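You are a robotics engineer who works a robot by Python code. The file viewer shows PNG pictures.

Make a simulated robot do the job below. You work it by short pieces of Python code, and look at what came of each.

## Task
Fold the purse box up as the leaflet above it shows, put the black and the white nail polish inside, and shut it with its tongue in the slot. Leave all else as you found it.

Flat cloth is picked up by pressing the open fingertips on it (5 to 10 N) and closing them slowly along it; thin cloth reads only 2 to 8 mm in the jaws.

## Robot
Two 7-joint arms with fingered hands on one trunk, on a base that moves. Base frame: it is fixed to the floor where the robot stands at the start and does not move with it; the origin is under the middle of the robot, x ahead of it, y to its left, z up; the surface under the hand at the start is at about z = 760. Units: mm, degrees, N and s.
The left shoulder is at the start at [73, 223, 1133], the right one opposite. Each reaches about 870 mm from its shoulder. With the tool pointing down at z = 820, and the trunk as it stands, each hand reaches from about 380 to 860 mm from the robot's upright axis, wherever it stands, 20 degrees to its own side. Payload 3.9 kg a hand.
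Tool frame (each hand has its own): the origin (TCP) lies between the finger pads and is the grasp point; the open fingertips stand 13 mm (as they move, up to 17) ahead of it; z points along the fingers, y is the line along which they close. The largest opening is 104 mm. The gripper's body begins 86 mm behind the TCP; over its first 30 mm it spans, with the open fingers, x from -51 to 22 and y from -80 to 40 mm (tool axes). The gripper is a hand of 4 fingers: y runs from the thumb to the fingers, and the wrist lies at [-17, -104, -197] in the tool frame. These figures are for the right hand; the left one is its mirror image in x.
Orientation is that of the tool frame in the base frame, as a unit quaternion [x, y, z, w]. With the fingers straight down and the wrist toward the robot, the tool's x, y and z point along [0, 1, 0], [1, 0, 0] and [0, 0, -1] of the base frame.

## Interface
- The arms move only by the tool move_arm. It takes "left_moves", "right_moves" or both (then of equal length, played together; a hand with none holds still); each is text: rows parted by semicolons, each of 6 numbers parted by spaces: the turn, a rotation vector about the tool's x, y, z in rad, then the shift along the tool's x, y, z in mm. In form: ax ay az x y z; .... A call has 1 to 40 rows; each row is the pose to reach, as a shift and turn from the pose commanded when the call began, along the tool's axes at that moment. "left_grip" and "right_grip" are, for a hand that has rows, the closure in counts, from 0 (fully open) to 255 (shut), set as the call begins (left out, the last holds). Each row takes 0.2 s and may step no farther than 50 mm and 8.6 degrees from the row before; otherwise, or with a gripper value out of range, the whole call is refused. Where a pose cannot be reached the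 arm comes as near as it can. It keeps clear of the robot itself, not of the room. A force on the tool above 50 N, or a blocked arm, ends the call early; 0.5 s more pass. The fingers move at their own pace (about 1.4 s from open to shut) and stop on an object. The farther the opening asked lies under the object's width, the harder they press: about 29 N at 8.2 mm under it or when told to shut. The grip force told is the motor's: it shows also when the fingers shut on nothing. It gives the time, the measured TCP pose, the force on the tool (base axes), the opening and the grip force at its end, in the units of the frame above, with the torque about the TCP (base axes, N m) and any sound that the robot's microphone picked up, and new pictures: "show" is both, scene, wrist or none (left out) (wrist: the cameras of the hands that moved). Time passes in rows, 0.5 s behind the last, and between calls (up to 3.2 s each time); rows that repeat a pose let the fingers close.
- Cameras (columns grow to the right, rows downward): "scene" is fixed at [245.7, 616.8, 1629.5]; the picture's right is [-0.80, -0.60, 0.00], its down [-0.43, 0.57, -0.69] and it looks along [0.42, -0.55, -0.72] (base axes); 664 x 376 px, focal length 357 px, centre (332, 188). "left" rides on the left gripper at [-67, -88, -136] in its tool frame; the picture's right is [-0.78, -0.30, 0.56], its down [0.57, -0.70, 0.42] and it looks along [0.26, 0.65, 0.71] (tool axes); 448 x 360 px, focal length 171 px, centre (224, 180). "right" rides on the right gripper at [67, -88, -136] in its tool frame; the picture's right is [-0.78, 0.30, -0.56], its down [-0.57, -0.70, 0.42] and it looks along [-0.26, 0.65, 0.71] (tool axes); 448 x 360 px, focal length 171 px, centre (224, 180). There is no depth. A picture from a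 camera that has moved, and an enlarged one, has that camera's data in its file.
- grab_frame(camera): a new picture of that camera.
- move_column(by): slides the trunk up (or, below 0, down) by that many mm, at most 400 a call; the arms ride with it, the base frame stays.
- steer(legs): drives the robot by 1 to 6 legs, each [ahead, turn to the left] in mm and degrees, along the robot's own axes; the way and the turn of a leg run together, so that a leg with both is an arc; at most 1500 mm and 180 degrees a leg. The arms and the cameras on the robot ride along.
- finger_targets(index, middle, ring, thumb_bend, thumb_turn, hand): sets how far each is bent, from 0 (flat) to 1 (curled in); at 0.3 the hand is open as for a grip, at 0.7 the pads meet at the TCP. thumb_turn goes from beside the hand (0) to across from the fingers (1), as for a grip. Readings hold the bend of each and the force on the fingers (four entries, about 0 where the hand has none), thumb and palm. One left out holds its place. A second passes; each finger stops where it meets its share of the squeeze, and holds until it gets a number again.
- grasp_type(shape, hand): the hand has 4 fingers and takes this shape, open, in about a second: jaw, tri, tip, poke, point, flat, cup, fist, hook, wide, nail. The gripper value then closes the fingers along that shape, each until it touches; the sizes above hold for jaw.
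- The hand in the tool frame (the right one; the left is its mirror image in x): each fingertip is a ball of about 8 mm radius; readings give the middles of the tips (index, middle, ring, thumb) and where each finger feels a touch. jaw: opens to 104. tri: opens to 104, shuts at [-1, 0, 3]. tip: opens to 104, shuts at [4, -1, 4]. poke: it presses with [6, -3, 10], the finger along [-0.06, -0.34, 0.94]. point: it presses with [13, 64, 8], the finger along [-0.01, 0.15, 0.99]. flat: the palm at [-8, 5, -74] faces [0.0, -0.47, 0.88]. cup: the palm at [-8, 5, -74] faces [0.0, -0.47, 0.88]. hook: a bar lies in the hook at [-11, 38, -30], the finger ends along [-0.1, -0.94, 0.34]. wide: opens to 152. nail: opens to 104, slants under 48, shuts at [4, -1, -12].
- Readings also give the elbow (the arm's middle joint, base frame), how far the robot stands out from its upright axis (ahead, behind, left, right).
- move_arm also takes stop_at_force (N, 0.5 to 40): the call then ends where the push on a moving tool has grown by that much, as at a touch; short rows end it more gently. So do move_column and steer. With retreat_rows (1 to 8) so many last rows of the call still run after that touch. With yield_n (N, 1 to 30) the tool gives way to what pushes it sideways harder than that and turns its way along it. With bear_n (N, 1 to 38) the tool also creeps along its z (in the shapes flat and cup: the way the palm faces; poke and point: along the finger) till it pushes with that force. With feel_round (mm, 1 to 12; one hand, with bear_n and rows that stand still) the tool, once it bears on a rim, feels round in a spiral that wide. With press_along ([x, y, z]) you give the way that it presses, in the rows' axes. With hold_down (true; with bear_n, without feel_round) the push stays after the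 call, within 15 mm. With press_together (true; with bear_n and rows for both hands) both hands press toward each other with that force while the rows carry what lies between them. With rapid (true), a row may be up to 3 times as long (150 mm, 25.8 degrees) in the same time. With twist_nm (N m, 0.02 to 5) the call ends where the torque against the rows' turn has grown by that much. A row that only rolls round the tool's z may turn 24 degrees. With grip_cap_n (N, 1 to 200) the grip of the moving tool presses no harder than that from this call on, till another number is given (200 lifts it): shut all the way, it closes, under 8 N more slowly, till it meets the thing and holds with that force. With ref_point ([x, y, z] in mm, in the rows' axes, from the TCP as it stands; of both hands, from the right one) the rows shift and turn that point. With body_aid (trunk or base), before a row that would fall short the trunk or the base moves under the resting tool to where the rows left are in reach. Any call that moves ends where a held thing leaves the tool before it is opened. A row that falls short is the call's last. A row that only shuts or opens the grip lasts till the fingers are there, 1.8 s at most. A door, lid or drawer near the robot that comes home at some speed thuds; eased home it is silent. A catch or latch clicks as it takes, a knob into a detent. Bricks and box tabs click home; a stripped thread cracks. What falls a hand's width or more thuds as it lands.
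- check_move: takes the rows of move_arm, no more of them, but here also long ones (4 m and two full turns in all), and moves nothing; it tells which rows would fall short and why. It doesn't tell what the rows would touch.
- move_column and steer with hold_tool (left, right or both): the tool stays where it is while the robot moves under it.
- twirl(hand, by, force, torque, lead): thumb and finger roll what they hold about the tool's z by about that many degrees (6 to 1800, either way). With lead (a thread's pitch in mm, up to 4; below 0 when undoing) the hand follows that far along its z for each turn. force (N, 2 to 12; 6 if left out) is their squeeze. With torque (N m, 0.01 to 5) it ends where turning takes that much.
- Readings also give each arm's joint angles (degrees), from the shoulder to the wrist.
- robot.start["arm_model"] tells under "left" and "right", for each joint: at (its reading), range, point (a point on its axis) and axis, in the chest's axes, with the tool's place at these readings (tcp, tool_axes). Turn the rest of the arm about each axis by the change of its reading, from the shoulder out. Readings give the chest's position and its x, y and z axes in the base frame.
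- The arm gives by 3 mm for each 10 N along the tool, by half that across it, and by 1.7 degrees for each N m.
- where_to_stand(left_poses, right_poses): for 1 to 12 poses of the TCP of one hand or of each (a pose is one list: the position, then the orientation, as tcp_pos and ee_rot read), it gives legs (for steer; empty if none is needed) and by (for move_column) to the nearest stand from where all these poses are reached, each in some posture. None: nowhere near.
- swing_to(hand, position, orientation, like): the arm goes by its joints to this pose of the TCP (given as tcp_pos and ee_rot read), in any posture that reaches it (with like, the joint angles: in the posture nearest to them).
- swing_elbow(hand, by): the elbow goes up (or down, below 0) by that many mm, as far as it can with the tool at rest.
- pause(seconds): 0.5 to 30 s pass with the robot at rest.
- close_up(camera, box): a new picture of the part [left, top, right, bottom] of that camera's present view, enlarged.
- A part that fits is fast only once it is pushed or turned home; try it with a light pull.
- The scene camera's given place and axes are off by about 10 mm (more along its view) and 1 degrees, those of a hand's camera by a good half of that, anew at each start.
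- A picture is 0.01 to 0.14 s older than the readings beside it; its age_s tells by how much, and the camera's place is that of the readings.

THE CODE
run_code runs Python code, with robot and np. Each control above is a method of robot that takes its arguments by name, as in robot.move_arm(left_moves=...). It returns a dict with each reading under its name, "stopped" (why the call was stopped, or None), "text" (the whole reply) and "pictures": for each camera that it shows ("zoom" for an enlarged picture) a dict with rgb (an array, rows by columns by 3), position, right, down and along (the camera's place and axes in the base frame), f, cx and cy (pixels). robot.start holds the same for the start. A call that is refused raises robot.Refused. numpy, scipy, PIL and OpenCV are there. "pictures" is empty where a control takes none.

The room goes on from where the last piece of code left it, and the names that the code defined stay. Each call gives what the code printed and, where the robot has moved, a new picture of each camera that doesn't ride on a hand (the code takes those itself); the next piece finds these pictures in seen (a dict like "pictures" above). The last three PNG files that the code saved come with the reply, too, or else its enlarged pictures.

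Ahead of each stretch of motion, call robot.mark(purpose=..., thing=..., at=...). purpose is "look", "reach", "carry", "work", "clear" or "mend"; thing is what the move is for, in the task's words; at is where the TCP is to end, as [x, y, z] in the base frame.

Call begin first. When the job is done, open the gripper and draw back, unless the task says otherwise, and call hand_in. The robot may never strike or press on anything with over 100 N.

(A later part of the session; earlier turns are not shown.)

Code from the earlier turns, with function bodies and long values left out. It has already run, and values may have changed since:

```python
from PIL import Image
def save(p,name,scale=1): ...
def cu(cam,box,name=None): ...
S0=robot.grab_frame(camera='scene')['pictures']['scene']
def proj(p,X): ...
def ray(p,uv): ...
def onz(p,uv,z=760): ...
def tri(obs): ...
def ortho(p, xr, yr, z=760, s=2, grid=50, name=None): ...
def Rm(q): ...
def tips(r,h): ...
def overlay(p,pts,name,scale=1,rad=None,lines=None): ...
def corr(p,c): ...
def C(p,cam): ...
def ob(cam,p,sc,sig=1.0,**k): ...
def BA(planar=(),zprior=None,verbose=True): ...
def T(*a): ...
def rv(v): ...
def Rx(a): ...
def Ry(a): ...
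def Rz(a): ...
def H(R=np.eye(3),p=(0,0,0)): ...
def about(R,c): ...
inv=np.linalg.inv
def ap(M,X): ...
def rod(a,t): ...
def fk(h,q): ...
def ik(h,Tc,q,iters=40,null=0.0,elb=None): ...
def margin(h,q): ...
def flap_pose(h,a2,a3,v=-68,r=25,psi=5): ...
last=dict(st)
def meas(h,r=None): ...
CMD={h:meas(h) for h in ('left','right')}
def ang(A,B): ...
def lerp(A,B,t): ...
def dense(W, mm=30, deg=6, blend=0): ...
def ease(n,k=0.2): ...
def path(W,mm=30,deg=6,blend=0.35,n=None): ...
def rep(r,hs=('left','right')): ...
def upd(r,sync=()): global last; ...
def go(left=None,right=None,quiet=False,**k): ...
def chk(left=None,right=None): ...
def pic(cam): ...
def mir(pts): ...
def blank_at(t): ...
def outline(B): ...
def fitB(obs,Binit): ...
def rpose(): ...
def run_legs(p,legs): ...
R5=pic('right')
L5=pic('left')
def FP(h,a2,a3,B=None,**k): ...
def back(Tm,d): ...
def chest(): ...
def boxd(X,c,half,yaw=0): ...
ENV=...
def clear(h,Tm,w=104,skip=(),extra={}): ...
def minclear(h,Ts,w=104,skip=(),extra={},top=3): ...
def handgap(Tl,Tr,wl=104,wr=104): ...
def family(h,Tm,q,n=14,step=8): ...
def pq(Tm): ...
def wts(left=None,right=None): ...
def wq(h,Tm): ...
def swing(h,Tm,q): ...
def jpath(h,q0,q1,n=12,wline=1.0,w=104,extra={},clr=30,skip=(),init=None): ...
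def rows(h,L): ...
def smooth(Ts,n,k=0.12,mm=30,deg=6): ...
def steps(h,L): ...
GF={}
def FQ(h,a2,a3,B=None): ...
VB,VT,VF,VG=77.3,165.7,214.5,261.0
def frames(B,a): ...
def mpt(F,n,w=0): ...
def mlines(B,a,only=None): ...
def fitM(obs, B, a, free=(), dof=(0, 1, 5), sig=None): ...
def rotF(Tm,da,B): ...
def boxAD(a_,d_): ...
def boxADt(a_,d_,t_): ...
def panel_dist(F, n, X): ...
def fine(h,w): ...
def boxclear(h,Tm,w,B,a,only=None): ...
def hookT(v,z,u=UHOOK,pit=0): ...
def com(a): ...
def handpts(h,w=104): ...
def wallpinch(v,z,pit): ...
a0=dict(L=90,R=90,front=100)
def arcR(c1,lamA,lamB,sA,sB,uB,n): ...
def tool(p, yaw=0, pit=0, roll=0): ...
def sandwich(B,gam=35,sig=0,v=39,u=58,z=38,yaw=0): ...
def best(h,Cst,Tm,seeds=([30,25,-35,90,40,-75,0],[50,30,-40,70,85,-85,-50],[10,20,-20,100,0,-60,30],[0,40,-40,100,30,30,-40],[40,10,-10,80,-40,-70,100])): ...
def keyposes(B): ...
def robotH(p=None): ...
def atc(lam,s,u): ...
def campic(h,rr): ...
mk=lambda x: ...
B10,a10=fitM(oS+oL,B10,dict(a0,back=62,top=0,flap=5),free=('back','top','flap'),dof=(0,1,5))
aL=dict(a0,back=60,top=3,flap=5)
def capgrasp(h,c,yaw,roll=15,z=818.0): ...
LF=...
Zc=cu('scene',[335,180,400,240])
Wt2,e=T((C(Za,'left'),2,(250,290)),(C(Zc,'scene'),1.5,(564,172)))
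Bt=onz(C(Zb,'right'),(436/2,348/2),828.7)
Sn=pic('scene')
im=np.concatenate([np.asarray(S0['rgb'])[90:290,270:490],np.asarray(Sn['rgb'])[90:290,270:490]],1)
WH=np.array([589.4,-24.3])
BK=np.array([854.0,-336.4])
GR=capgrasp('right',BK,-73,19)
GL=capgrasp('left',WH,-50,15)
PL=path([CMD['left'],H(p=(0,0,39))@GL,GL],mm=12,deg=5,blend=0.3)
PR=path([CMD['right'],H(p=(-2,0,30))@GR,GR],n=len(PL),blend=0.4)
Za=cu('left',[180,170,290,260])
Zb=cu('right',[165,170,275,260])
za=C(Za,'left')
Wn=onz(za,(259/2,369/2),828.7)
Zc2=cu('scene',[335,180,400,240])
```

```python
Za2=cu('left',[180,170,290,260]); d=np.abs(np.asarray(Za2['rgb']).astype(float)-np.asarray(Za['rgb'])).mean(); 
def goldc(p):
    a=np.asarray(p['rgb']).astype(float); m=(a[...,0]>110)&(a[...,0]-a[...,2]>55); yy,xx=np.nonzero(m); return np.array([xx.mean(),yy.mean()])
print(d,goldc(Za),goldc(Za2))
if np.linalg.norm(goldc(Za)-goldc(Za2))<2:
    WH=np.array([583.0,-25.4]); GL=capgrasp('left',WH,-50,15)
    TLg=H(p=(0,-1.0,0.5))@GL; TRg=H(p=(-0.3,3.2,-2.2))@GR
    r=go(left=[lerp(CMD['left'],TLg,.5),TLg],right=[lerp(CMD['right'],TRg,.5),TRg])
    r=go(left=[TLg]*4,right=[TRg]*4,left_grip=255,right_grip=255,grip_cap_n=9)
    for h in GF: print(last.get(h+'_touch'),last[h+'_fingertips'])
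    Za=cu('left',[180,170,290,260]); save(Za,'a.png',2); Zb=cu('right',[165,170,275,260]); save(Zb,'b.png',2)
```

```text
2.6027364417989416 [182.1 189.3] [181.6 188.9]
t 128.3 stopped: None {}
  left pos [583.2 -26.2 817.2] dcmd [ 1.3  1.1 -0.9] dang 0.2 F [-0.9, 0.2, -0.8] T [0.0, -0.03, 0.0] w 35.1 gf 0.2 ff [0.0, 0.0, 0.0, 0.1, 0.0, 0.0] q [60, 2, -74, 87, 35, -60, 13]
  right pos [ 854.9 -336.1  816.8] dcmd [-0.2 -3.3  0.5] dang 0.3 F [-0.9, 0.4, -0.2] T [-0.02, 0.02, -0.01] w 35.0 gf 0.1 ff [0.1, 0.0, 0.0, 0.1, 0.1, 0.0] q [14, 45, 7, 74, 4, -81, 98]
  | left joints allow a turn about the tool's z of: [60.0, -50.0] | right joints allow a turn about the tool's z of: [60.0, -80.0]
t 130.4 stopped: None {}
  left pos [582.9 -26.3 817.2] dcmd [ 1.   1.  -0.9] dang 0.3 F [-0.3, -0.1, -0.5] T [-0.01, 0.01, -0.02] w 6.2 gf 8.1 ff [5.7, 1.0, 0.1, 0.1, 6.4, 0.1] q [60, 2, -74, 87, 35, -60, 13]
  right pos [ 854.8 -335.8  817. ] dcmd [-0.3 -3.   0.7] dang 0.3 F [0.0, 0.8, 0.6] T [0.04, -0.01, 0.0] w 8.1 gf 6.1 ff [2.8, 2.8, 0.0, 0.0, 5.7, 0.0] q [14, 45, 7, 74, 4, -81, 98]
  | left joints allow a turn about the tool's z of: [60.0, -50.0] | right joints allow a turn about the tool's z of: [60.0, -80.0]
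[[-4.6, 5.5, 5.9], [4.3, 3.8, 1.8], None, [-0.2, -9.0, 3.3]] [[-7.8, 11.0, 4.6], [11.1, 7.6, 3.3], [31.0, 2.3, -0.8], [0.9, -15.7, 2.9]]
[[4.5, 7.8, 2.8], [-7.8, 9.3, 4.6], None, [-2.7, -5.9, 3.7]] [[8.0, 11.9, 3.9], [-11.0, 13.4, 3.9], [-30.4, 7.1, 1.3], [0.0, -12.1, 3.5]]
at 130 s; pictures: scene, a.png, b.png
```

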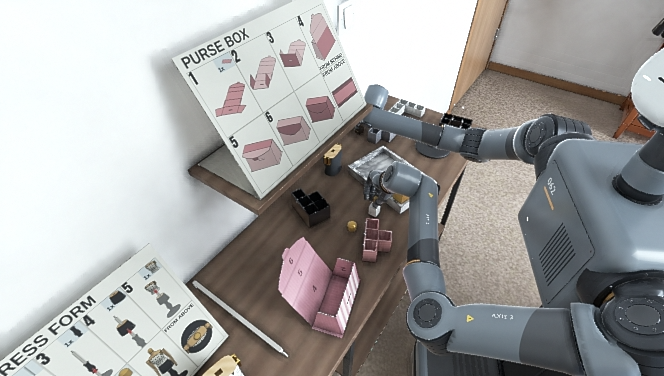

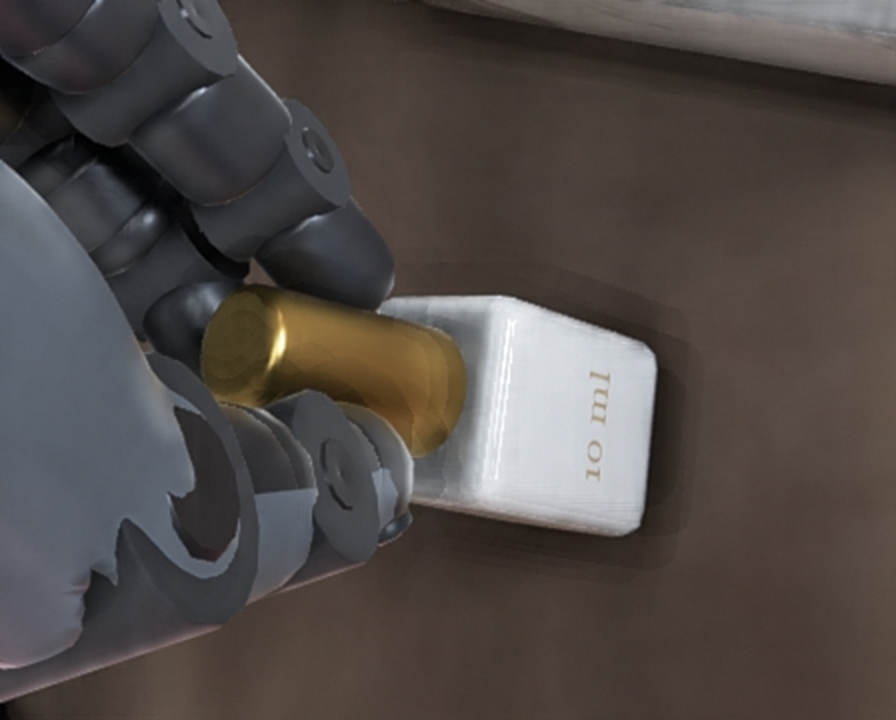

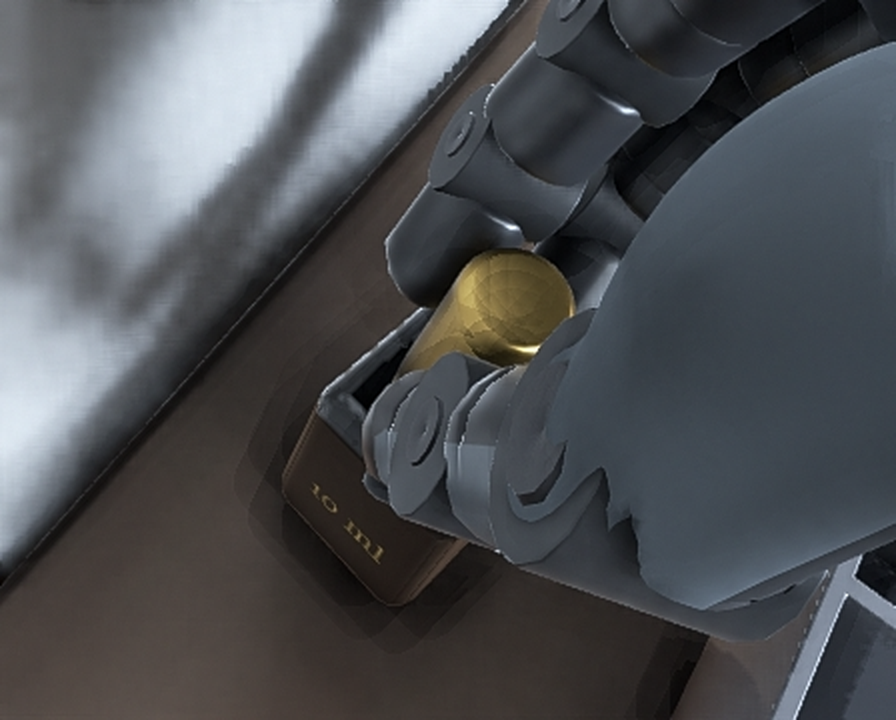

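```python
GRm=meas('right'); GLm=meas('left')
def placeT(h,u,ry,dz=0,v=46):
    G,c,y0=(GLm,(583.6,-25.4),-50) if h=='left' else (GRm,(853.5,-336.4),-73)
    tgt=ap(B10,(v,u,0)); return H(p=(tgt[0],tgt[1],1.9+dz))@H(Rz(19.5+ry-y0))@H(p=(-c[0],-c[1],0))@G
TLp=placeT('left',28,-80); TRp=placeT('right',-27,60)
TLh=H(p=(0,0,103))@TLp; TRh=H(p=(0,0,103))@TRp
TRw=lerp(H(p=(0,0,105))@GRm,TRh,0.55); TRw[:3,3]=(560,-130,928)
Wl=[CMD['left'],H(p=(0,5,104))@CMD['left'],TLh]
r1=H(p=(-22,0,85))@CMD['right']; r2=lerp(r1,TRw,0.45); r2[:3,3]=(640,-335,925)
Wr=[CMD['right'],H(p=(-4,0,30))@CMD['right'],r1,r2,TRw]
PR=path(Wr,mm=26,deg=6,blend=0.4); PL=path(Wl,n=len(PR),blend=0.4)
def botclear(h,Ts,G,c):
    pts=ap(inv(G),[(c[0],c[1],z) for z in (772,785)]); o={}
    for n,(cc,hf,yw) in {**ENV,'box':(ap(B10,(40,0,43)),(40,83,44),19.5)}.items():
        if n!='table': o[n]=round(min((boxd(ap(t,pts),cc,hf,yw)-17).min() for t in Ts))
    return sorted(o.items(),key=lambda x:x[1])[:3]
print(len(PR),minclear('right',PR,10),minclear('left',PL,10),botclear('left',PL,GLm,WH),botclear('right',PR,GRm,BK),min(handgap(a,b,10,10) for a,b in zip(PL,PR)))
r=chk(left=PL+[TLp],right=PR+[TRw])
```

```text
23 [('wall', 15), ('greyorg', 20), ('table', 38)] [('cup', 45), ('pink', 47), ('table', 48)] [('box', 12), ('pink', 39), ('tray', 49)] [('wall', 19), ('greyorg', 23), ('cup', 26)] 194.29951502505912
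right hand would fall short: row 18, 19, 20, 21, 22, 23, 24 (row 18: joint 4, 6 at its end (1 is at the shoulder); short by 7.0 mm and 1.0 degrees; another posture of the arm reaches the last pose; with body_aid the robot looks for a place from which the rows are in reach)
left fingertips at the last pose, as now bent (base frame): [[494.0, 300.0, 812.0], [508.0, 312.0, 819.0], [521.0, 324.0, 827.0], [488.0, 328.0, 816.0]]
right fingertips at the last pose, as now bent (base frame): [[570.0, -120.0, 927.0], [576.0, -137.0, 921.0], [572.0, -157.0, 918.0], [548.0, -132.0, 925.0]]
at 130 s; pictures: scene
```

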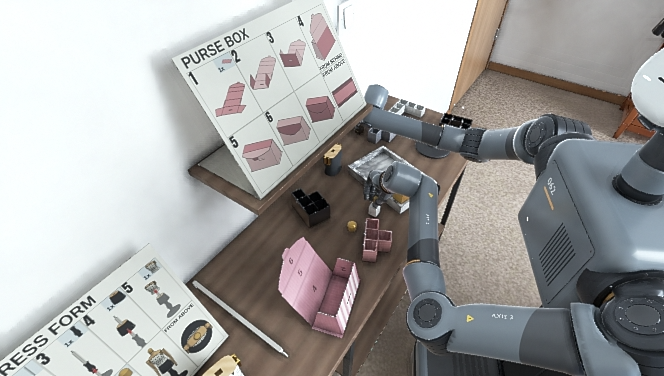

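```python
def carryR(p,yaw): 
    M=H(Rz(yaw+73))@GRm; M[:3,3]=p; return M
TRw=carryR((600,-60,925),25)
Wr=[CMD['right'],H(p=(-4,0,30))@CMD['right'],H(p=(-22,0,85))@CMD['right'],carryR((665,-290,922),-30),TRw]
PR=path(Wr,mm=26,deg=6,blend=0.4); PL=path(Wl,n=len(PR),blend=0.4)
mc=minclear('right',PR,10)
print(len(PR),mc,botclear('right',PR,GRm,BK),min(handgap(a,b,10,10) for a,b in zip(PL,PR)))
r=chk(left=PL+[H(p=(0,200,0))@TLh],right=PR+[TRw]+[]) ; r2=chk(left=[H(p=(-100,200,0))@TLh]*(len(PR)+2),right=PR+[TRh,TRp])
if r['text'].startswith('every') and mc[0][1]>10:
    robot.mark(purpose='carry',thing='white nail polish into the purse box; black nail polish toward it',at=TLp[:3,3].tolist())
    r=go(left=PL,right=PR,show='wrist')
    LF=pic('left'); overlay(C(LF,'left'),[],'a.png',2,lines=mlines(B10,aL)); save(pic('right'),'b.png',2)
    ZW=cu('scene',[255,215,425,345]); overlay(C(ZW,'scene'),[],'c.png',1.5,lines=mlines(B10,aL))
```

```text
24 [('wall', 15), ('greyorg', 20), ('shelf', 35)] [('wall', 19), ('greyorg', 24), ('cup', 41)] 190.7967068193779
every row is in reach
left fingertips at the last pose, as now bent (base frame): [[494.0, 500.0, 915.0], [508.0, 512.0, 922.0], [521.0, 524.0, 930.0], [488.0, 527.0, 920.0]]
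right fingertips at the last pose, as now bent (base frame): [[608.0, -48.0, 924.0], [617.0, -63.0, 918.0], [619.0, -84.0, 915.0], [589.0, -65.0, 922.0]]
every row is in reach
left fingertips at the last pose, as now bent (base frame): [[394.0, 500.0, 915.0], [407.0, 512.0, 922.0], [421.0, 524.0, 930.0], [388.0, 528.0, 919.0]]
right fingertips at the last pose, as now bent (base frame): [[506.0, 274.0, 818.0], [524.0, 273.0, 812.0], [541.0, 262.0, 808.0], [509.0, 249.0, 816.0]]
t 135.8 stopped: None {}
  left pos [493.8 314.2 921.7] dcmd [ 0.6  1.8 -0.4] dang 0.2 F [0.0, -0.7, -0.8] T [-0.01, -0.04, -0.01] w 6.3 gf 8.8 ff [6.5, 1.4, 0.0, 0.1, 7.4, 0.0] q [45, 53, -39, 118, 80, -67, -33]
  right pos [601.3 -62.7 924.7] dcmd [ 1.3 -2.7 -0.3] dang 0.5 F [0.8, 0.0, -0.3] T [0.03, 0.01, 0.02] w 9.5 gf 6.4 ff [3.0, 2.8, 0.0, 0.0, 5.0, 0.0] q [-14, 45, 18, 141, 55, -81, 36]
  | left joints allow a turn about the tool's z of: [170.0, -140.0] | right joints allow a turn about the tool's z of: [120.0, -220.0]
at 136 s; pictures: scene, a.png, b.png, c.png
```

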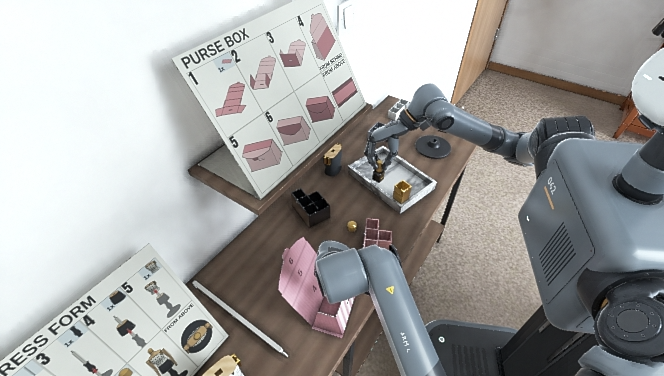

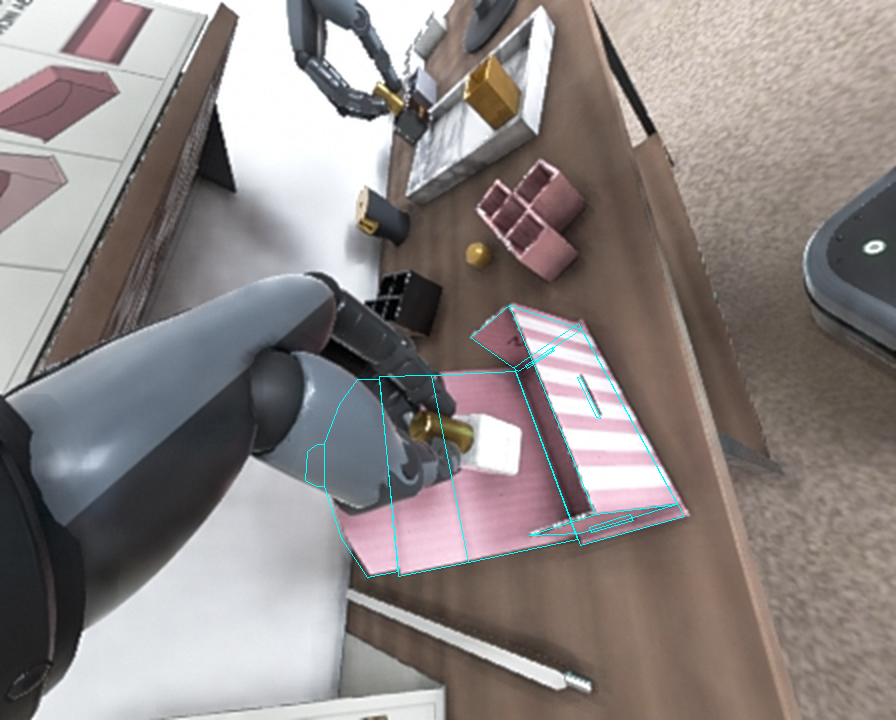

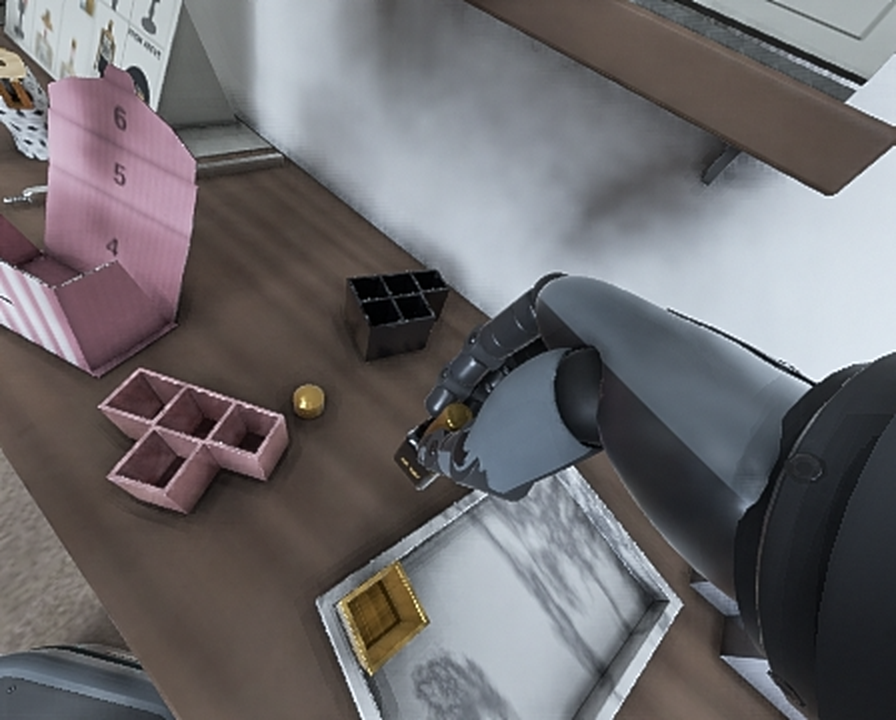

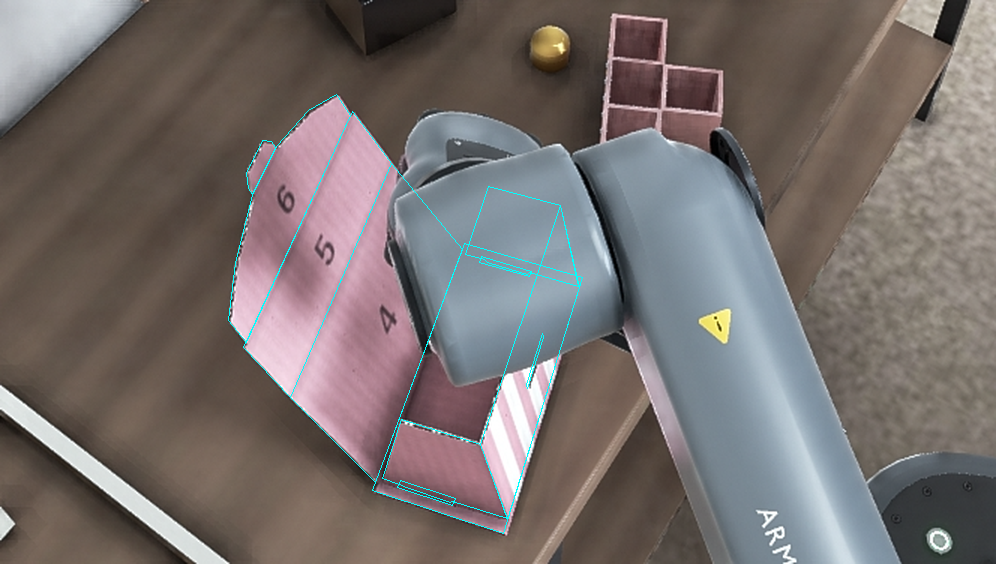

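```python
TLp2=H(p=(-0.5,-1.5,0.3))@TLp
r=go(left=path([CMD['left'],H(p=(0,0,4))@TLp2],mm=20))
r=go(left=[H(p=(0,0,d))@TLp2 for d in (2,0.5,-1,-2)],stop_at_force=2.0)
LF=pic('left'); overlay(C(LF,'left'),[],'a.png',2,lines=mlines(B10,aL)); print(last.get('left_touch'))
```

```text
t 137.7 stopped: None {}
  left pos [491.6 310.5 823.3] dcmd [-1.1 -0.4 -0.1] dang 0.2 F [0.8, 0.2, -0.5] T [0.0, -0.03, -0.02] w 6.3 gf 9.4 ff [6.6, 1.4, 0.1, 0.1, 7.3, 0.0] q [38, 50, -46, 114, 72, -59, -39]
  | left joints allow a turn about the tool's z of: [180.0, -150.0]
t 139.2 stopped: stopped in row 4 (left hand): the force on the tool changed by as much as was asked; the commanded pose now lies on the row's line, as far along as the tool got {}
  left pos [494.3 310.3 820.5] dcmd [ 1.6 -0.6  3.1] dang 0.2 F [1.1, 0.5, 1.0] T [0.0, 0.02, -0.01] w 7.5 gf 9.4 ff [7.5, 1.7, 0.0, 0.1, 8.3, 0.0] q [38, 50, -46, 114, 71, -59, -39]
  | left joints allow a turn about the tool's z of: [180.0, -140.0] | stopped in row 4 (left hand): the force on the tool changed by as much as was asked; the commanded pose now lies on the row's line, as far along as the tool got
[[-5.0, 5.7, 3.1], [5.7, 3.3, 1.7], None, [0.0, -9.7, 2.8]]
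at 139 s; pictures: scene, a.png
```

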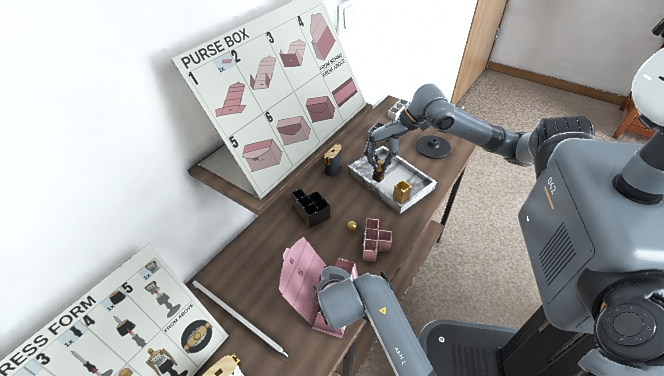

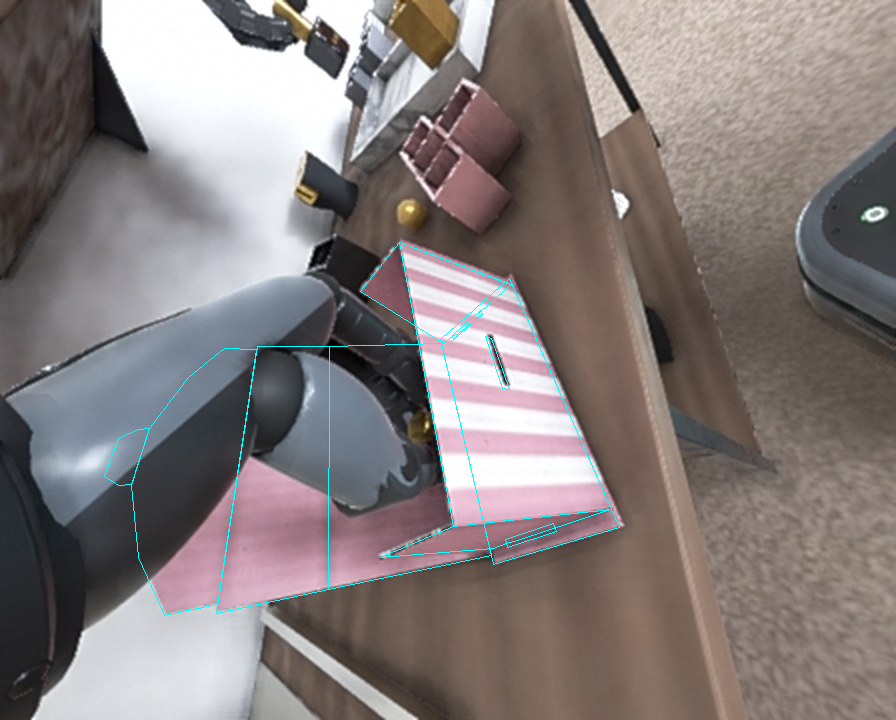

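```python
SW=sandwich(B10); PRE=back(SW,80)
T0=CMD['left']; w1=H(p=(0,0,58))@T0; w2=lerp(w1,PRE,0.55); w2[:3,3]=ap(B10,(35,105,125))
PL=[T0,T0]+path([T0,w1,w2,PRE],mm=24,deg=6.5,blend=0.4)
k=7; PR=[CMD['right']]*k+path([CMD['right'],carryR((535,130,926),55),TRh],n=len(PL)-k+2,blend=0.45); PLx=PL+PL[-1:]*2
print(len(PL),steps('right',PR),minclear('left',PL,28),minclear('right',PR,10),botclear('right',PR,GRm,BK),min(handgap(a,b,28,10) for a,b in zip(PLx,PR)))
print([min(boxclear('left',t,26,B10,aL).values()) for t in PL],min(min(boxclear('right',t,10,B10,aL).values()) for t in PR))
r=chk(left=PLx+[SW],right=PR+[TRp])
if r['text'].startswith('every'):
    robot.mark(purpose='carry',thing='black nail polish into the purse box (left hand draws back)',at=TRp[:3,3].tolist())
    r=go(left=PLx,right=PR,left_grip=192)
    LF=pic('left'); overlay(C(LF,'left'),[],'a.png',2,lines=mlines(B10,aL)); overlay(C(pic('right'),'right'),[],'b.png',2,lines=mlines(B10,aL))
    ZW=cu('scene',[255,215,425,345]); overlay(C(ZW,'scene'),[],'c.png',1.5,lines=mlines(B10,aL))
```

```text
24 (np.float64(4.008576709863123), np.float64(21.858953683645968)) [('stand', 0), ('table', 46), ('rod', 57)] [('shelf', 30), ('leaflet', 46), ('cup', 86)] [('box', 12), ('pink', 48), ('cup', 56)] 128.6005144072551
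[3.4, 3.4, 5.0, 8.8, 14.3, 20.6, 22.6, 21.1, 20.3, 21.1, 23.8, 26.9, 26.1, 26.5, 27.7, 28.9, 27.7, 26.3, 25.7, 26.5, 28.2, 30.0, 31.2, 31.8] 55.1
every row is in reach
left fingertips at the last pose, as now bent (base frame): [[489.0, 336.0, 802.0], [481.0, 345.0, 787.0], [474.0, 357.0, 773.0], [462.0, 333.0, 796.0]]
right fingertips at the last pose, as now bent (base frame): [[507.0, 273.0, 819.0], [525.0, 272.0, 813.0], [542.0, 261.0, 809.0], [510.0, 248.0, 817.0]]
t 145.6 stopped: None {}
  left pos [454.2 403.8 842.6] dcmd [-1.5  2.9 -2.3] dang 0.2 F [-0.2, 0.3, 0.2] T [-0.01, -0.03, 0.02] w 26.7 gf 0.1 ff [0.0, 0.0, 0.0, 0.0, 0.0, 0.0] q [12, 58, -22, 109, 97, -40, 23]
  right pos [514.  260.3 922.9] dcmd [ 3.  -1.1  1. ] dang 0.6 F [-0.2, 0.8, -0.7] T [0.02, 0.04, 0.02] w 8.9 gf 5.9 ff [2.8, 3.4, 0.0, 0.0, 5.2, 0.0] q [39, 33, -31, 111, 67, -79, 16]
  | left joints allow a turn about the tool's z of: [110.0, -180.0] | right joints allow a turn about the tool's z of: [180.0, -130.0]
at 146 s; pictures: scene, a.png, b.png, c.png
```

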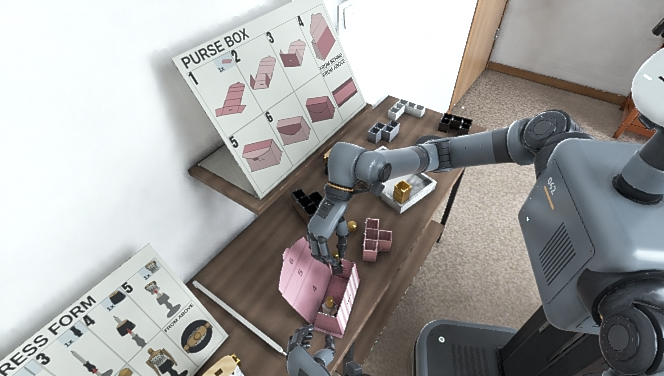

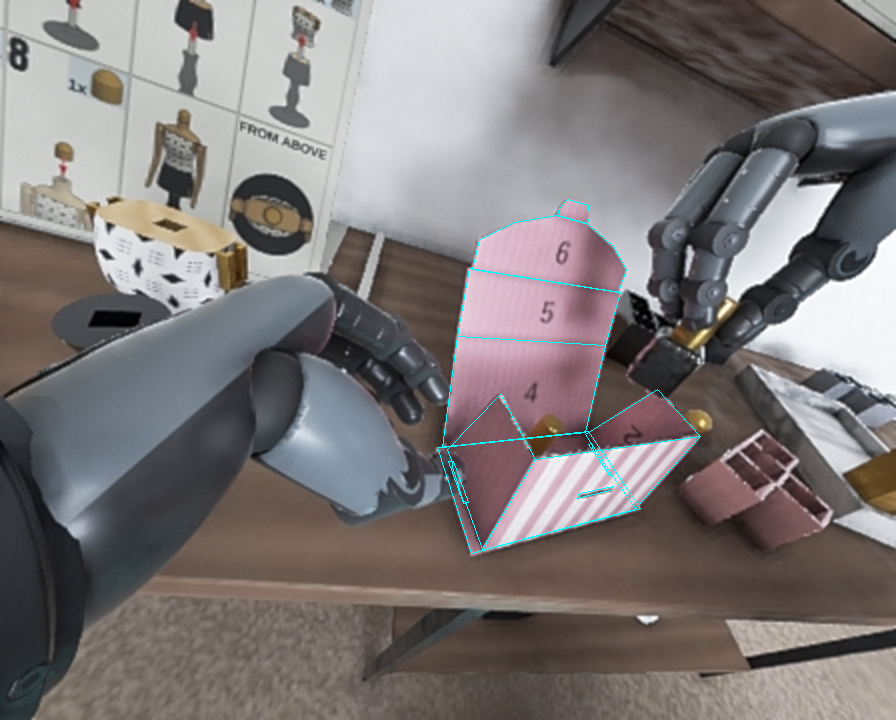

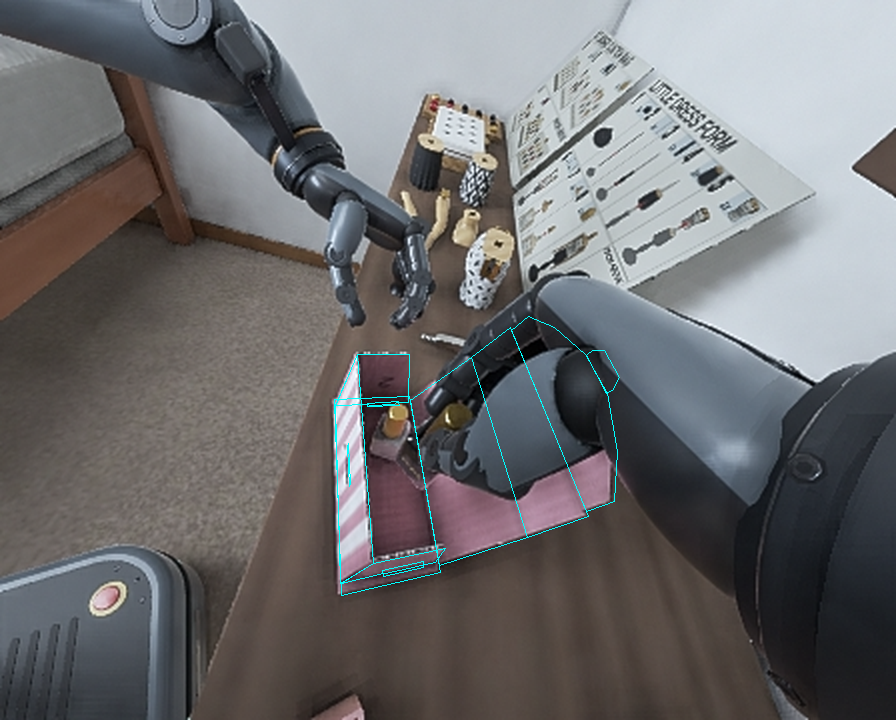

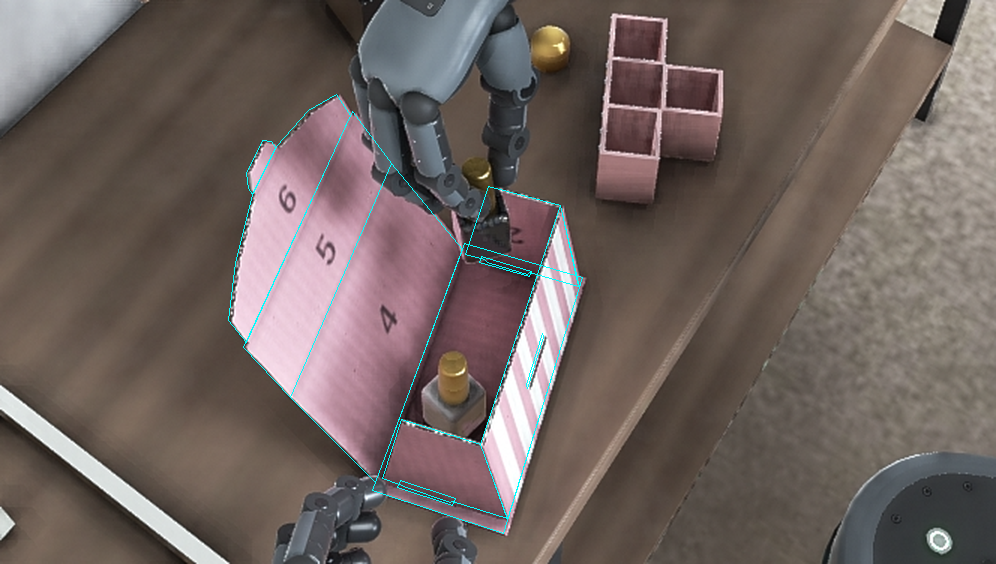

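```python
St,e=T((C(R5,'right'),2,(138,160)),(C(L5,'left'),2,(527,233))); print('stand top before',St,e)
print('now, left cam',onz(C(LF,'left'),(115/2,319/2),St[2]))
print('torso top',T((C(R5,'right'),2,(203,121)),(C(L5,'left'),2,(483,195))))
p_,r_=handpts('left',26); X=ap(meas('left'),p_); d=np.hypot(np.maximum(0,np.hypot(X[:,0]-St[0],X[:,1]-St[1])-20),np.maximum(0,X[:,2]-St[2]))-r_; print(np.argsort(d)[:3],np.sort(d)[:3])
Za=cu('left',[0,90,150,200]); save(Za,'a.png',2)
Zb=cu('right',[130,40,270,190]); save(Zb,'b.png',2)
```

```text
stand top before [464.9 542.5 857.8] [0.5, 0.5]
now, left cam [465.6 545.  857.8]
torso top (array([568.9, 583.5, 843.9]), [1.2, 1.2])
[21 10  5] [14.7 15.6 33. ]
at 146 s; pictures: a.png, b.png
```

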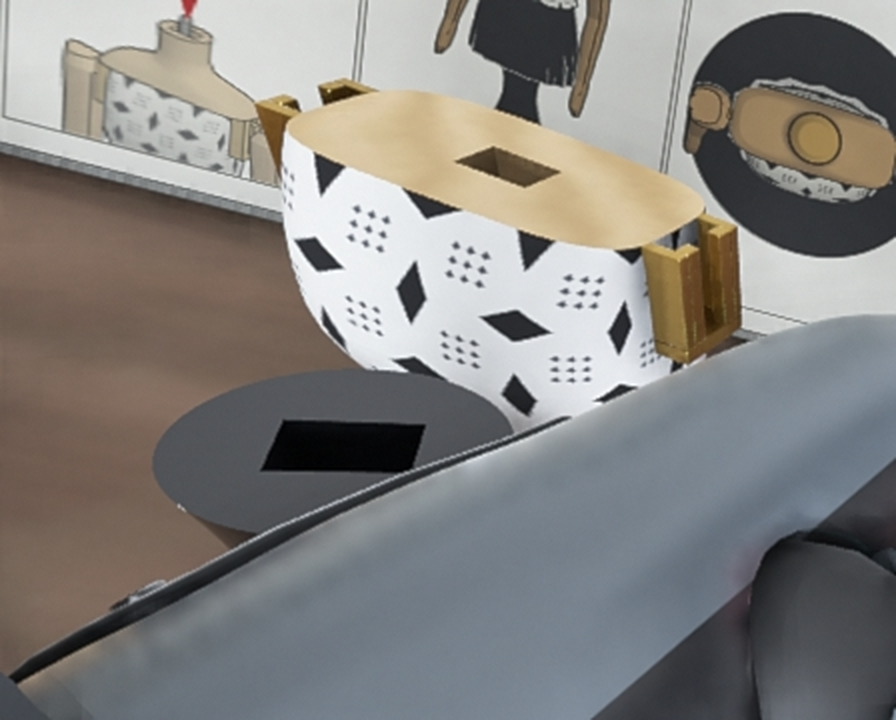

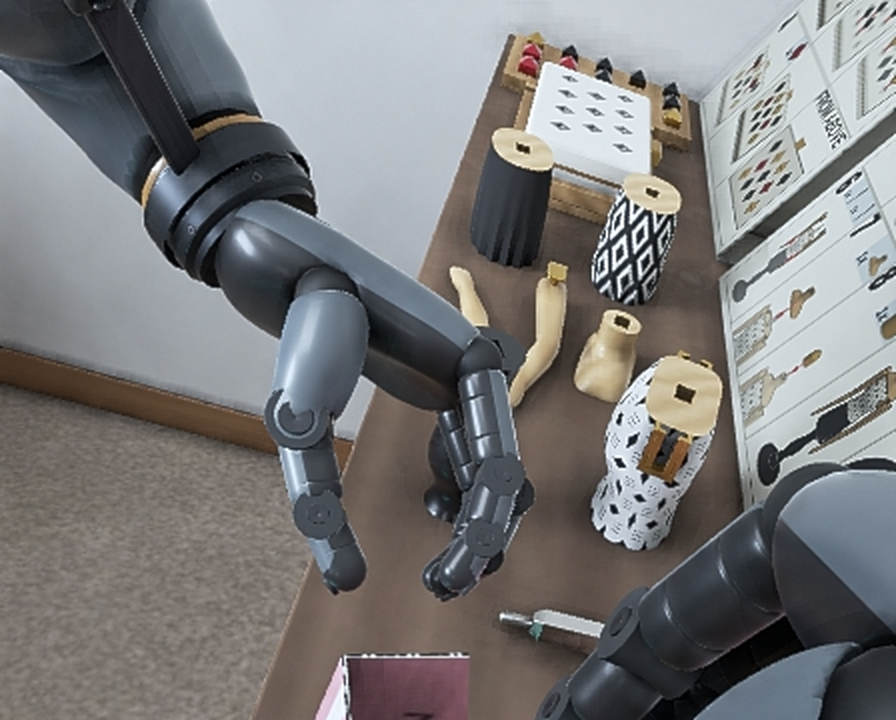

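```python
ENV['stand']=((465,543,809),(20,20,49),0)
TRp2=H(p=(-2,1.5,0))@TRp
r=go(right=path([CMD['right'],H(p=(0,0,5))@TRp2],mm=20))
r=go(right=[H(p=(0,0,d))@TRp2 for d in (3,1,-0.5,-2,-3.5)],stop_at_force=2.0)
overlay(C(pic('right'),'right'),[],'b.png',2,lines=mlines(B10,aL)); print(last.get('right_touch'))
ZW=cu('scene',[270,230,400,345]); save(ZW,'c.png',1.5)
```

```text
t 147.2 stopped: None {}
  right pos [511.5 260.8 826.8] dcmd [ 2.5 -2.1  2.9] dang 0.7 F [0.1, -0.3, -0.4] T [-0.03, -0.03, -0.02] w 8.9 gf 5.8 ff [2.8, 3.4, 0.1, 0.0, 5.2, 0.0] q [32, 31, -36, 106, 61, -70, 9]
  | right joints allow a turn about the tool's z of: [90.0, -120.0]
t 148.8 stopped: stopped in row 5 (right hand): the force on the tool changed by as much as was asked; the commanded pose now lies on the row's line, as far along as the tool got {}
  right pos [512.  260.8 819. ] dcmd [ 3.  -2.1  3.6] dang 0.6 F [0.7, 0.0, 1.2] T [0.0, -0.03, 0.03] w 9.8 gf 7.1 ff [3.2, 4.3, 0.1, 0.1, 6.6, 0.0] q [32, 31, -37, 106, 61, -69, 9]
  | right joints allow a turn about the tool's z of: [160.0, -120.0] | stopped in row 5 (right hand): the force on the tool changed by as much as was asked; the commanded pose now lies on the row's line, as far along as the tool got
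[[2.8, 7.6, 2.0], [-8.3, 9.1, 4.2], None, [-1.3, -6.2, 2.1]]
at 150 s; pictures: scene, b.png, c.png
```

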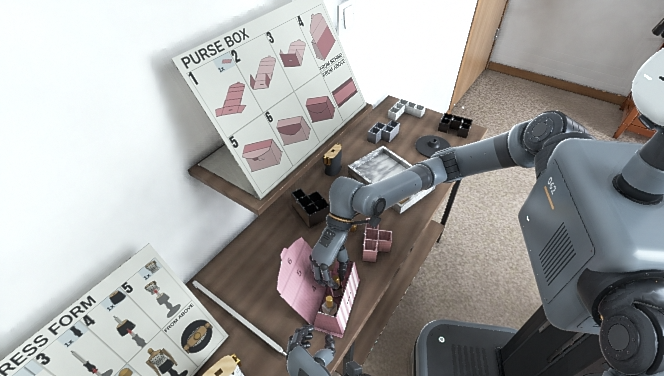

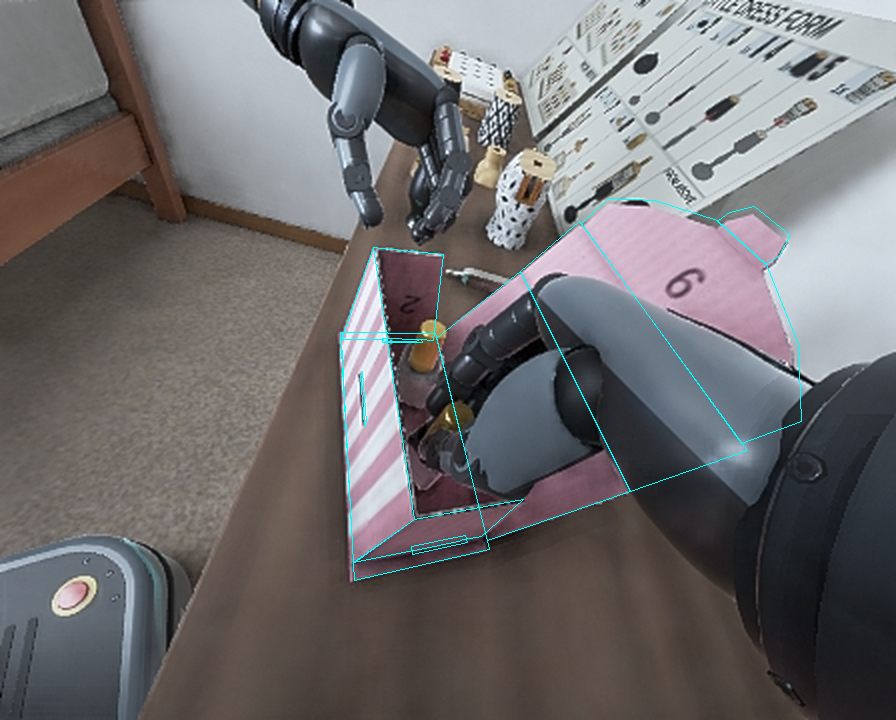

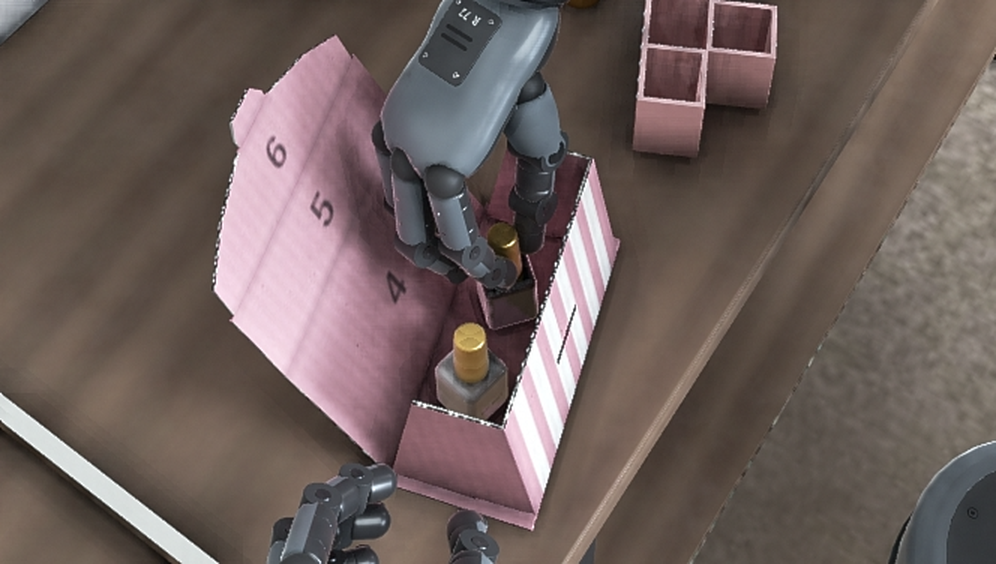

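```python
_hp=handpts
def handpts(h,w=104):
    p,r_=_hp(h,min(w,104)); s=1 if h=='right' else -1; p=p.copy(); r_=r_.copy()
    if w>104:
        e=(w-104)/2
        for k in range(4):
            for i in range(5): p[5*k+i,1]+=(e if k<3 else -e)*i/4; p[5*k+i,2]-=e*e/24*0.65*i/4
    p[24]=(s*-17,-71,-153); r_[24]=39
    p=np.vstack([p,[s*-17,-86,-173]]); r_=np.append(r_,46); r_[26]=19
    return p,r_
S1=sandwich(B10,gam=20,v=63,u=56,z=44,yaw=-6); S2=sandwich(B10,gam=20,v=38.5,u=57,z=44,yaw=0)
aC=dict(a0,back=100,top=3,flap=5)
print('S1',boxclear('left',S1,130,B10,aL,('front','back','L')),minclear('left',[S1],130),np.round(ap(inv(B10)@S1,handpts('left',130)[0][[4,9,14,19]])))
print('S2',boxclear('left',S2,62,B10,dict(a0,back=100,top=80,flap=80),('front','back','top','flap')),minclear('left',[S2],62),np.round(ap(inv(B10)@S2,handpts('left',62)[0][[4,9,14,19]])))
wm=sandwich(B10,gam=29,v=62,u=100,z=66,yaw=-3)
PL=path([CMD['left'],wm,S1],mm=12,deg=3)
print([min(boxclear('left',t,130,B10,aL).values()) for t in PL],minclear('left',PL,130),minclear('left',[CMD['left']],152),boxclear('left',CMD['left'],152,B10,aL,('L','back','front')))
def flapfr(B,a):
    F=frames(B,a)['flap']; return F@H(p=(VG,0,0))   # x=e_s, y=u, z=e_n, origin on the tongue crease
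def forkT(FF,rho,fc,D,u=0.0):
    # finger-ball centre fc=(s,n); hand turned by rho about the crease
    r_=np.radians(rho); y=np.array([np.sin(r_),0,-np.cos(r_)]); z=-np.array([np.cos(r_),0,np.sin(r_)]); R=np.array([np.cross(y,z),y,z]).T
    return FF@H(R,(fc[0],u,fc[1]))@H(p=(1.5,-D/2,-3.5))
for lam in (100,92,85):
    a=dict(aC,back=lam); FF=flapfr(B10,a)
    for rho,fc in ((54,(9,-7.4)),(88,(0,9))):
        g=forkT(FF,rho,fc,27); m,q=best('right',chest(),g); print(lam,rho,np.round(ap(inv(B10),g[:3,3])),int(m),np.round(q).astype(int),minclear('right',[g],12,top=2),boxclear('right',g,12,B10,a,('front','L')),round(handgap(S2,g,62,12)))
```

```text
S1 {'front': 2.1, 'back': -5.1, 'L': 2.1} [('table', 3), ('rod', 21), ('stand', 29)] [[135.  45.  56.]
 [136.  53.  34.]
 [137.  61.  11.]
 [ -9.  66.  45.]]
S2 {'front': -0.9, 'back': -6.7, 'top': 15.9, 'flap': 3.9} [('table', 4), ('rod', 34), ('stand', 52)] [[78. 50. 52.]
 [78. 57. 32.]
 [78. 65. 12.]
 [-0. 55. 43.]]
[30.4, 21.8, 12.9, 6.5, 3.3, -0.0, -3.5, -5.6, -5.1] [('table', 3), ('stand', 7), ('rod', 21)] [('stand', 12), ('rod', 44), ('table', 54)] {'L': 74.4, 'back': 45.2, 'front': 75.7}
100 54 [ 33.   2. 178.] 33 [ 14  11 -59  95 -92 -73  93] [('table', 132), ('pink', 148)] {'front': 68.2, 'L': 96.4} 82
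100 88 [ 28.   2. 162.] 24 [  8   1 -55  84  42  78 -70] [('table', 19), ('pink', 100)] {'front': 29.5, 'L': 64.2} 48
92 54 [ 59.   1. 182.] 32 [ 16   9 -56  97 -81 -71  86] [('table', 148), ('shelf', 149)] {'front': 76.9, 'L': 101.9} 70
92 88 [ 51.   2. 167.] 30 [  23   12  -59   73 -113  -85  117] [('table', 25), ('pink', 101)] {'front': 32.4, 'L': 60.9} 41
85 54 [ 81.   2. 183.] 30 [ 19   8 -53  98 -71 -71  79] [('shelf', 127), ('leaflet', 150)] {'front': 85.6, 'L': 104.4} 65
85 88 [ 72.   2. 169.] 34 [  22   12  -57   76 -108  -79  114] [('table', 34), ('pink', 100)] {'front': 36.7, 'L': 55.6} 37
at 150 s; pictures: none, as the robot has not moved
```

```python
S1=sandwich(B10,gam=21,v=66,u=58,z=45,yaw=-3); wm=sandwich(B10,gam=31,v=64,u=98,z=70,yaw=0)
FF=flapfr(B10,aC); TRwait=back(forkT(FF,50,(22,-8),50),62)
T0=CMD['right']; w1=H(p=(0,0,62))@T0; w2=lerp(w1,TRwait,0.4); w2[:3,3]=ap(B10,(15,-25,175))
PR=[T0,T0]+path([T0,w1,w2,TRwait],mm=22,deg=6.5,blend=0.4)
PL=[CMD['left']]*5+path([CMD['left'],wm,S1],n=14)
print(len(PR),ap(inv(B10),TRwait[:3,3]),minclear('right',PR,28),[min(boxclear('right',t,26,B10,aL).values()) for t in PR])
print([min(boxclear('left',t,138,B10,aL).values()) for t in PL],minclear('left',PL,138))
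PLx=PL+PL[-1:]*(len(PR)-len(PL)); print(min(handgap(a,b,138,28) for a,b in zip(PLx,PR)),boxclear('right',TRwait,28,B10,aC))
r=chk(left=PLx+[S2]*2,right=PR+[forkT(FF,54,(9,-7.4),27),forkT(FF,88,(0,9),27)])
```

```text
23 [-32.7   1.5 203.6] [('shelf', 30), ('table', 36), ('leaflet', 51)] [6.4, 6.4, 8.4, 10.9, 10.6, 14.3, 27.5, 37.4, 45.2, 52.9, 59.9, 65.9, 71.0, 75.5, 79.5, 83.2, 86.8, 90.6, 94.5, 97.8, 100.2, 101.6, 102.3]
[35.3, 35.3, 35.3, 35.3, 35.3, 33.9, 30.4, 25.1, 19.8, 15.7, 12.4, 10.5, 8.1, 5.7, 3.6, 1.8, 0.6, -0.5, -0.8] [('table', 6), ('stand', 11), ('rod', 22)]
111.19413792175689 {'base': 177.7, 'front': 101.7, 'L': 124.0, 'back': 130.0, 'top': 93.1, 'flap': 63.6, 'tongue': 54.2, 'R': 125.7}
every row is in reach
left fingertips at the last pose, as now bent (base frame): [[497.0, 339.0, 811.0], [495.0, 346.0, 792.0], [493.0, 356.0, 774.0], [456.0, 329.0, 803.0]]
right fingertips at the last pose, as now bent (base frame): [[483.0, 291.0, 936.0], [488.0, 272.0, 938.0], [495.0, 254.0, 930.0], [491.0, 285.0, 913.0]]
at 150 s; pictures: scene
```

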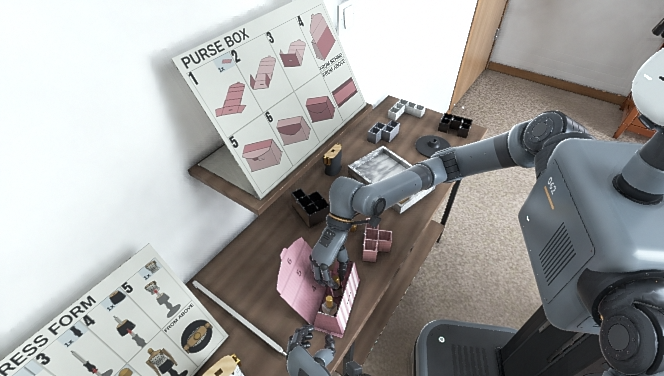

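```python
wm=sandwich(B10,gam=32,v=58,u=96,z=69,yaw=0)
PL=[CMD['left']]*4+path([CMD['left'],wm,S1],n=15); PLx=PL+PL[-1:]*(len(PR)-len(PL))
print([min(boxclear('left',t,138,B10,aL).values()) for t in PL],minclear('left',PL,138))
robot.mark(purpose='reach',thing='left end of the purse box (right hand lets go of the black nail polish)',at=S1[:3,3].tolist())
r=upd(robot.grasp_type(shape='wide',hand='left')); print(r['left_grip_width'],r['left_fingertips'])
r=go(left=PLx,right=PR,left_grip=24,right_grip=190)
print(last['left_fingertips'],ap(inv(B10),tips(last,'left')),last.get('left_touch'))
LF=pic('left'); overlay(C(LF,'left'),[],'a.png',2,lines=mlines(B10,aL)); RF=pic('right'); overlay(C(RF,'right'),[],'b.png',2,lines=mlines(B10,aL))
ZW=cu('scene',[255,225,405,376]); overlay(C(ZW,'scene'),tips(last,'left'),'c.png',2,7,lines=mlines(B10,aL))
```

```text
[35.3, 35.3, 35.3, 35.3, 33.9, 30.6, 25.1, 19.1, 13.7, 9.3, 6.5, 4.9, 3.6, 2.4, 1.0, 0.1, 0.1, -0.7, -0.8] [('table', 6), ('stand', 12), ('rod', 22)]
144.7 [[-15.0, 80.8, -13.8], [11.4, 81.3, -11.9], [36.9, 80.3, -14.2], [0.2, -81.5, -12.6]]
t 156.6 stopped: None {}
  left pos [502.8 348.8 804.1] dcmd [-0.2  0.7 -1.9] dang 0.3 F [0.0, 0.0, 1.2] T [0.0, 0.02, 0.01] w 138.3 gf 0.1 ff [0.0, 0.0, 0.1, 0.0, 0.4, 0.1] q [16, 40, -23, 94, 106, -43, 9]
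  right pos [428.2 261.6 963.7] dcmd [-0.5 -0.4 -0.9] dang 0.2 F [0.3, 0.2, -0.3] T [0.02, -0.02, 0.01] w 26.5 gf 0.1 ff [0.0, 0.0, 0.1, 0.0, 0.0, 0.0] q [13, 11, -67, 106, -88, -81, 82]
  | left joints allow a turn about the tool's z of: [70.0, -150.0] | right joints allow a turn about the tool's z of: [30.0, -260.0]
[[-14.1, 74.7, -8.4], [10.4, 77.2, -7.2], [36.3, 76.1, -11.1], [0.0, -77.4, -8.3]] [[140.8  57.5  59.2]
 [143.7  64.9  35.9]
 [143.3  77.8  13. ]
 [-10.8  70.6  46.1]] [None, None, None, [-4.2, -57.5, -15.6]]
at 157 s; pictures: scene, a.png, b.png, c.png
```

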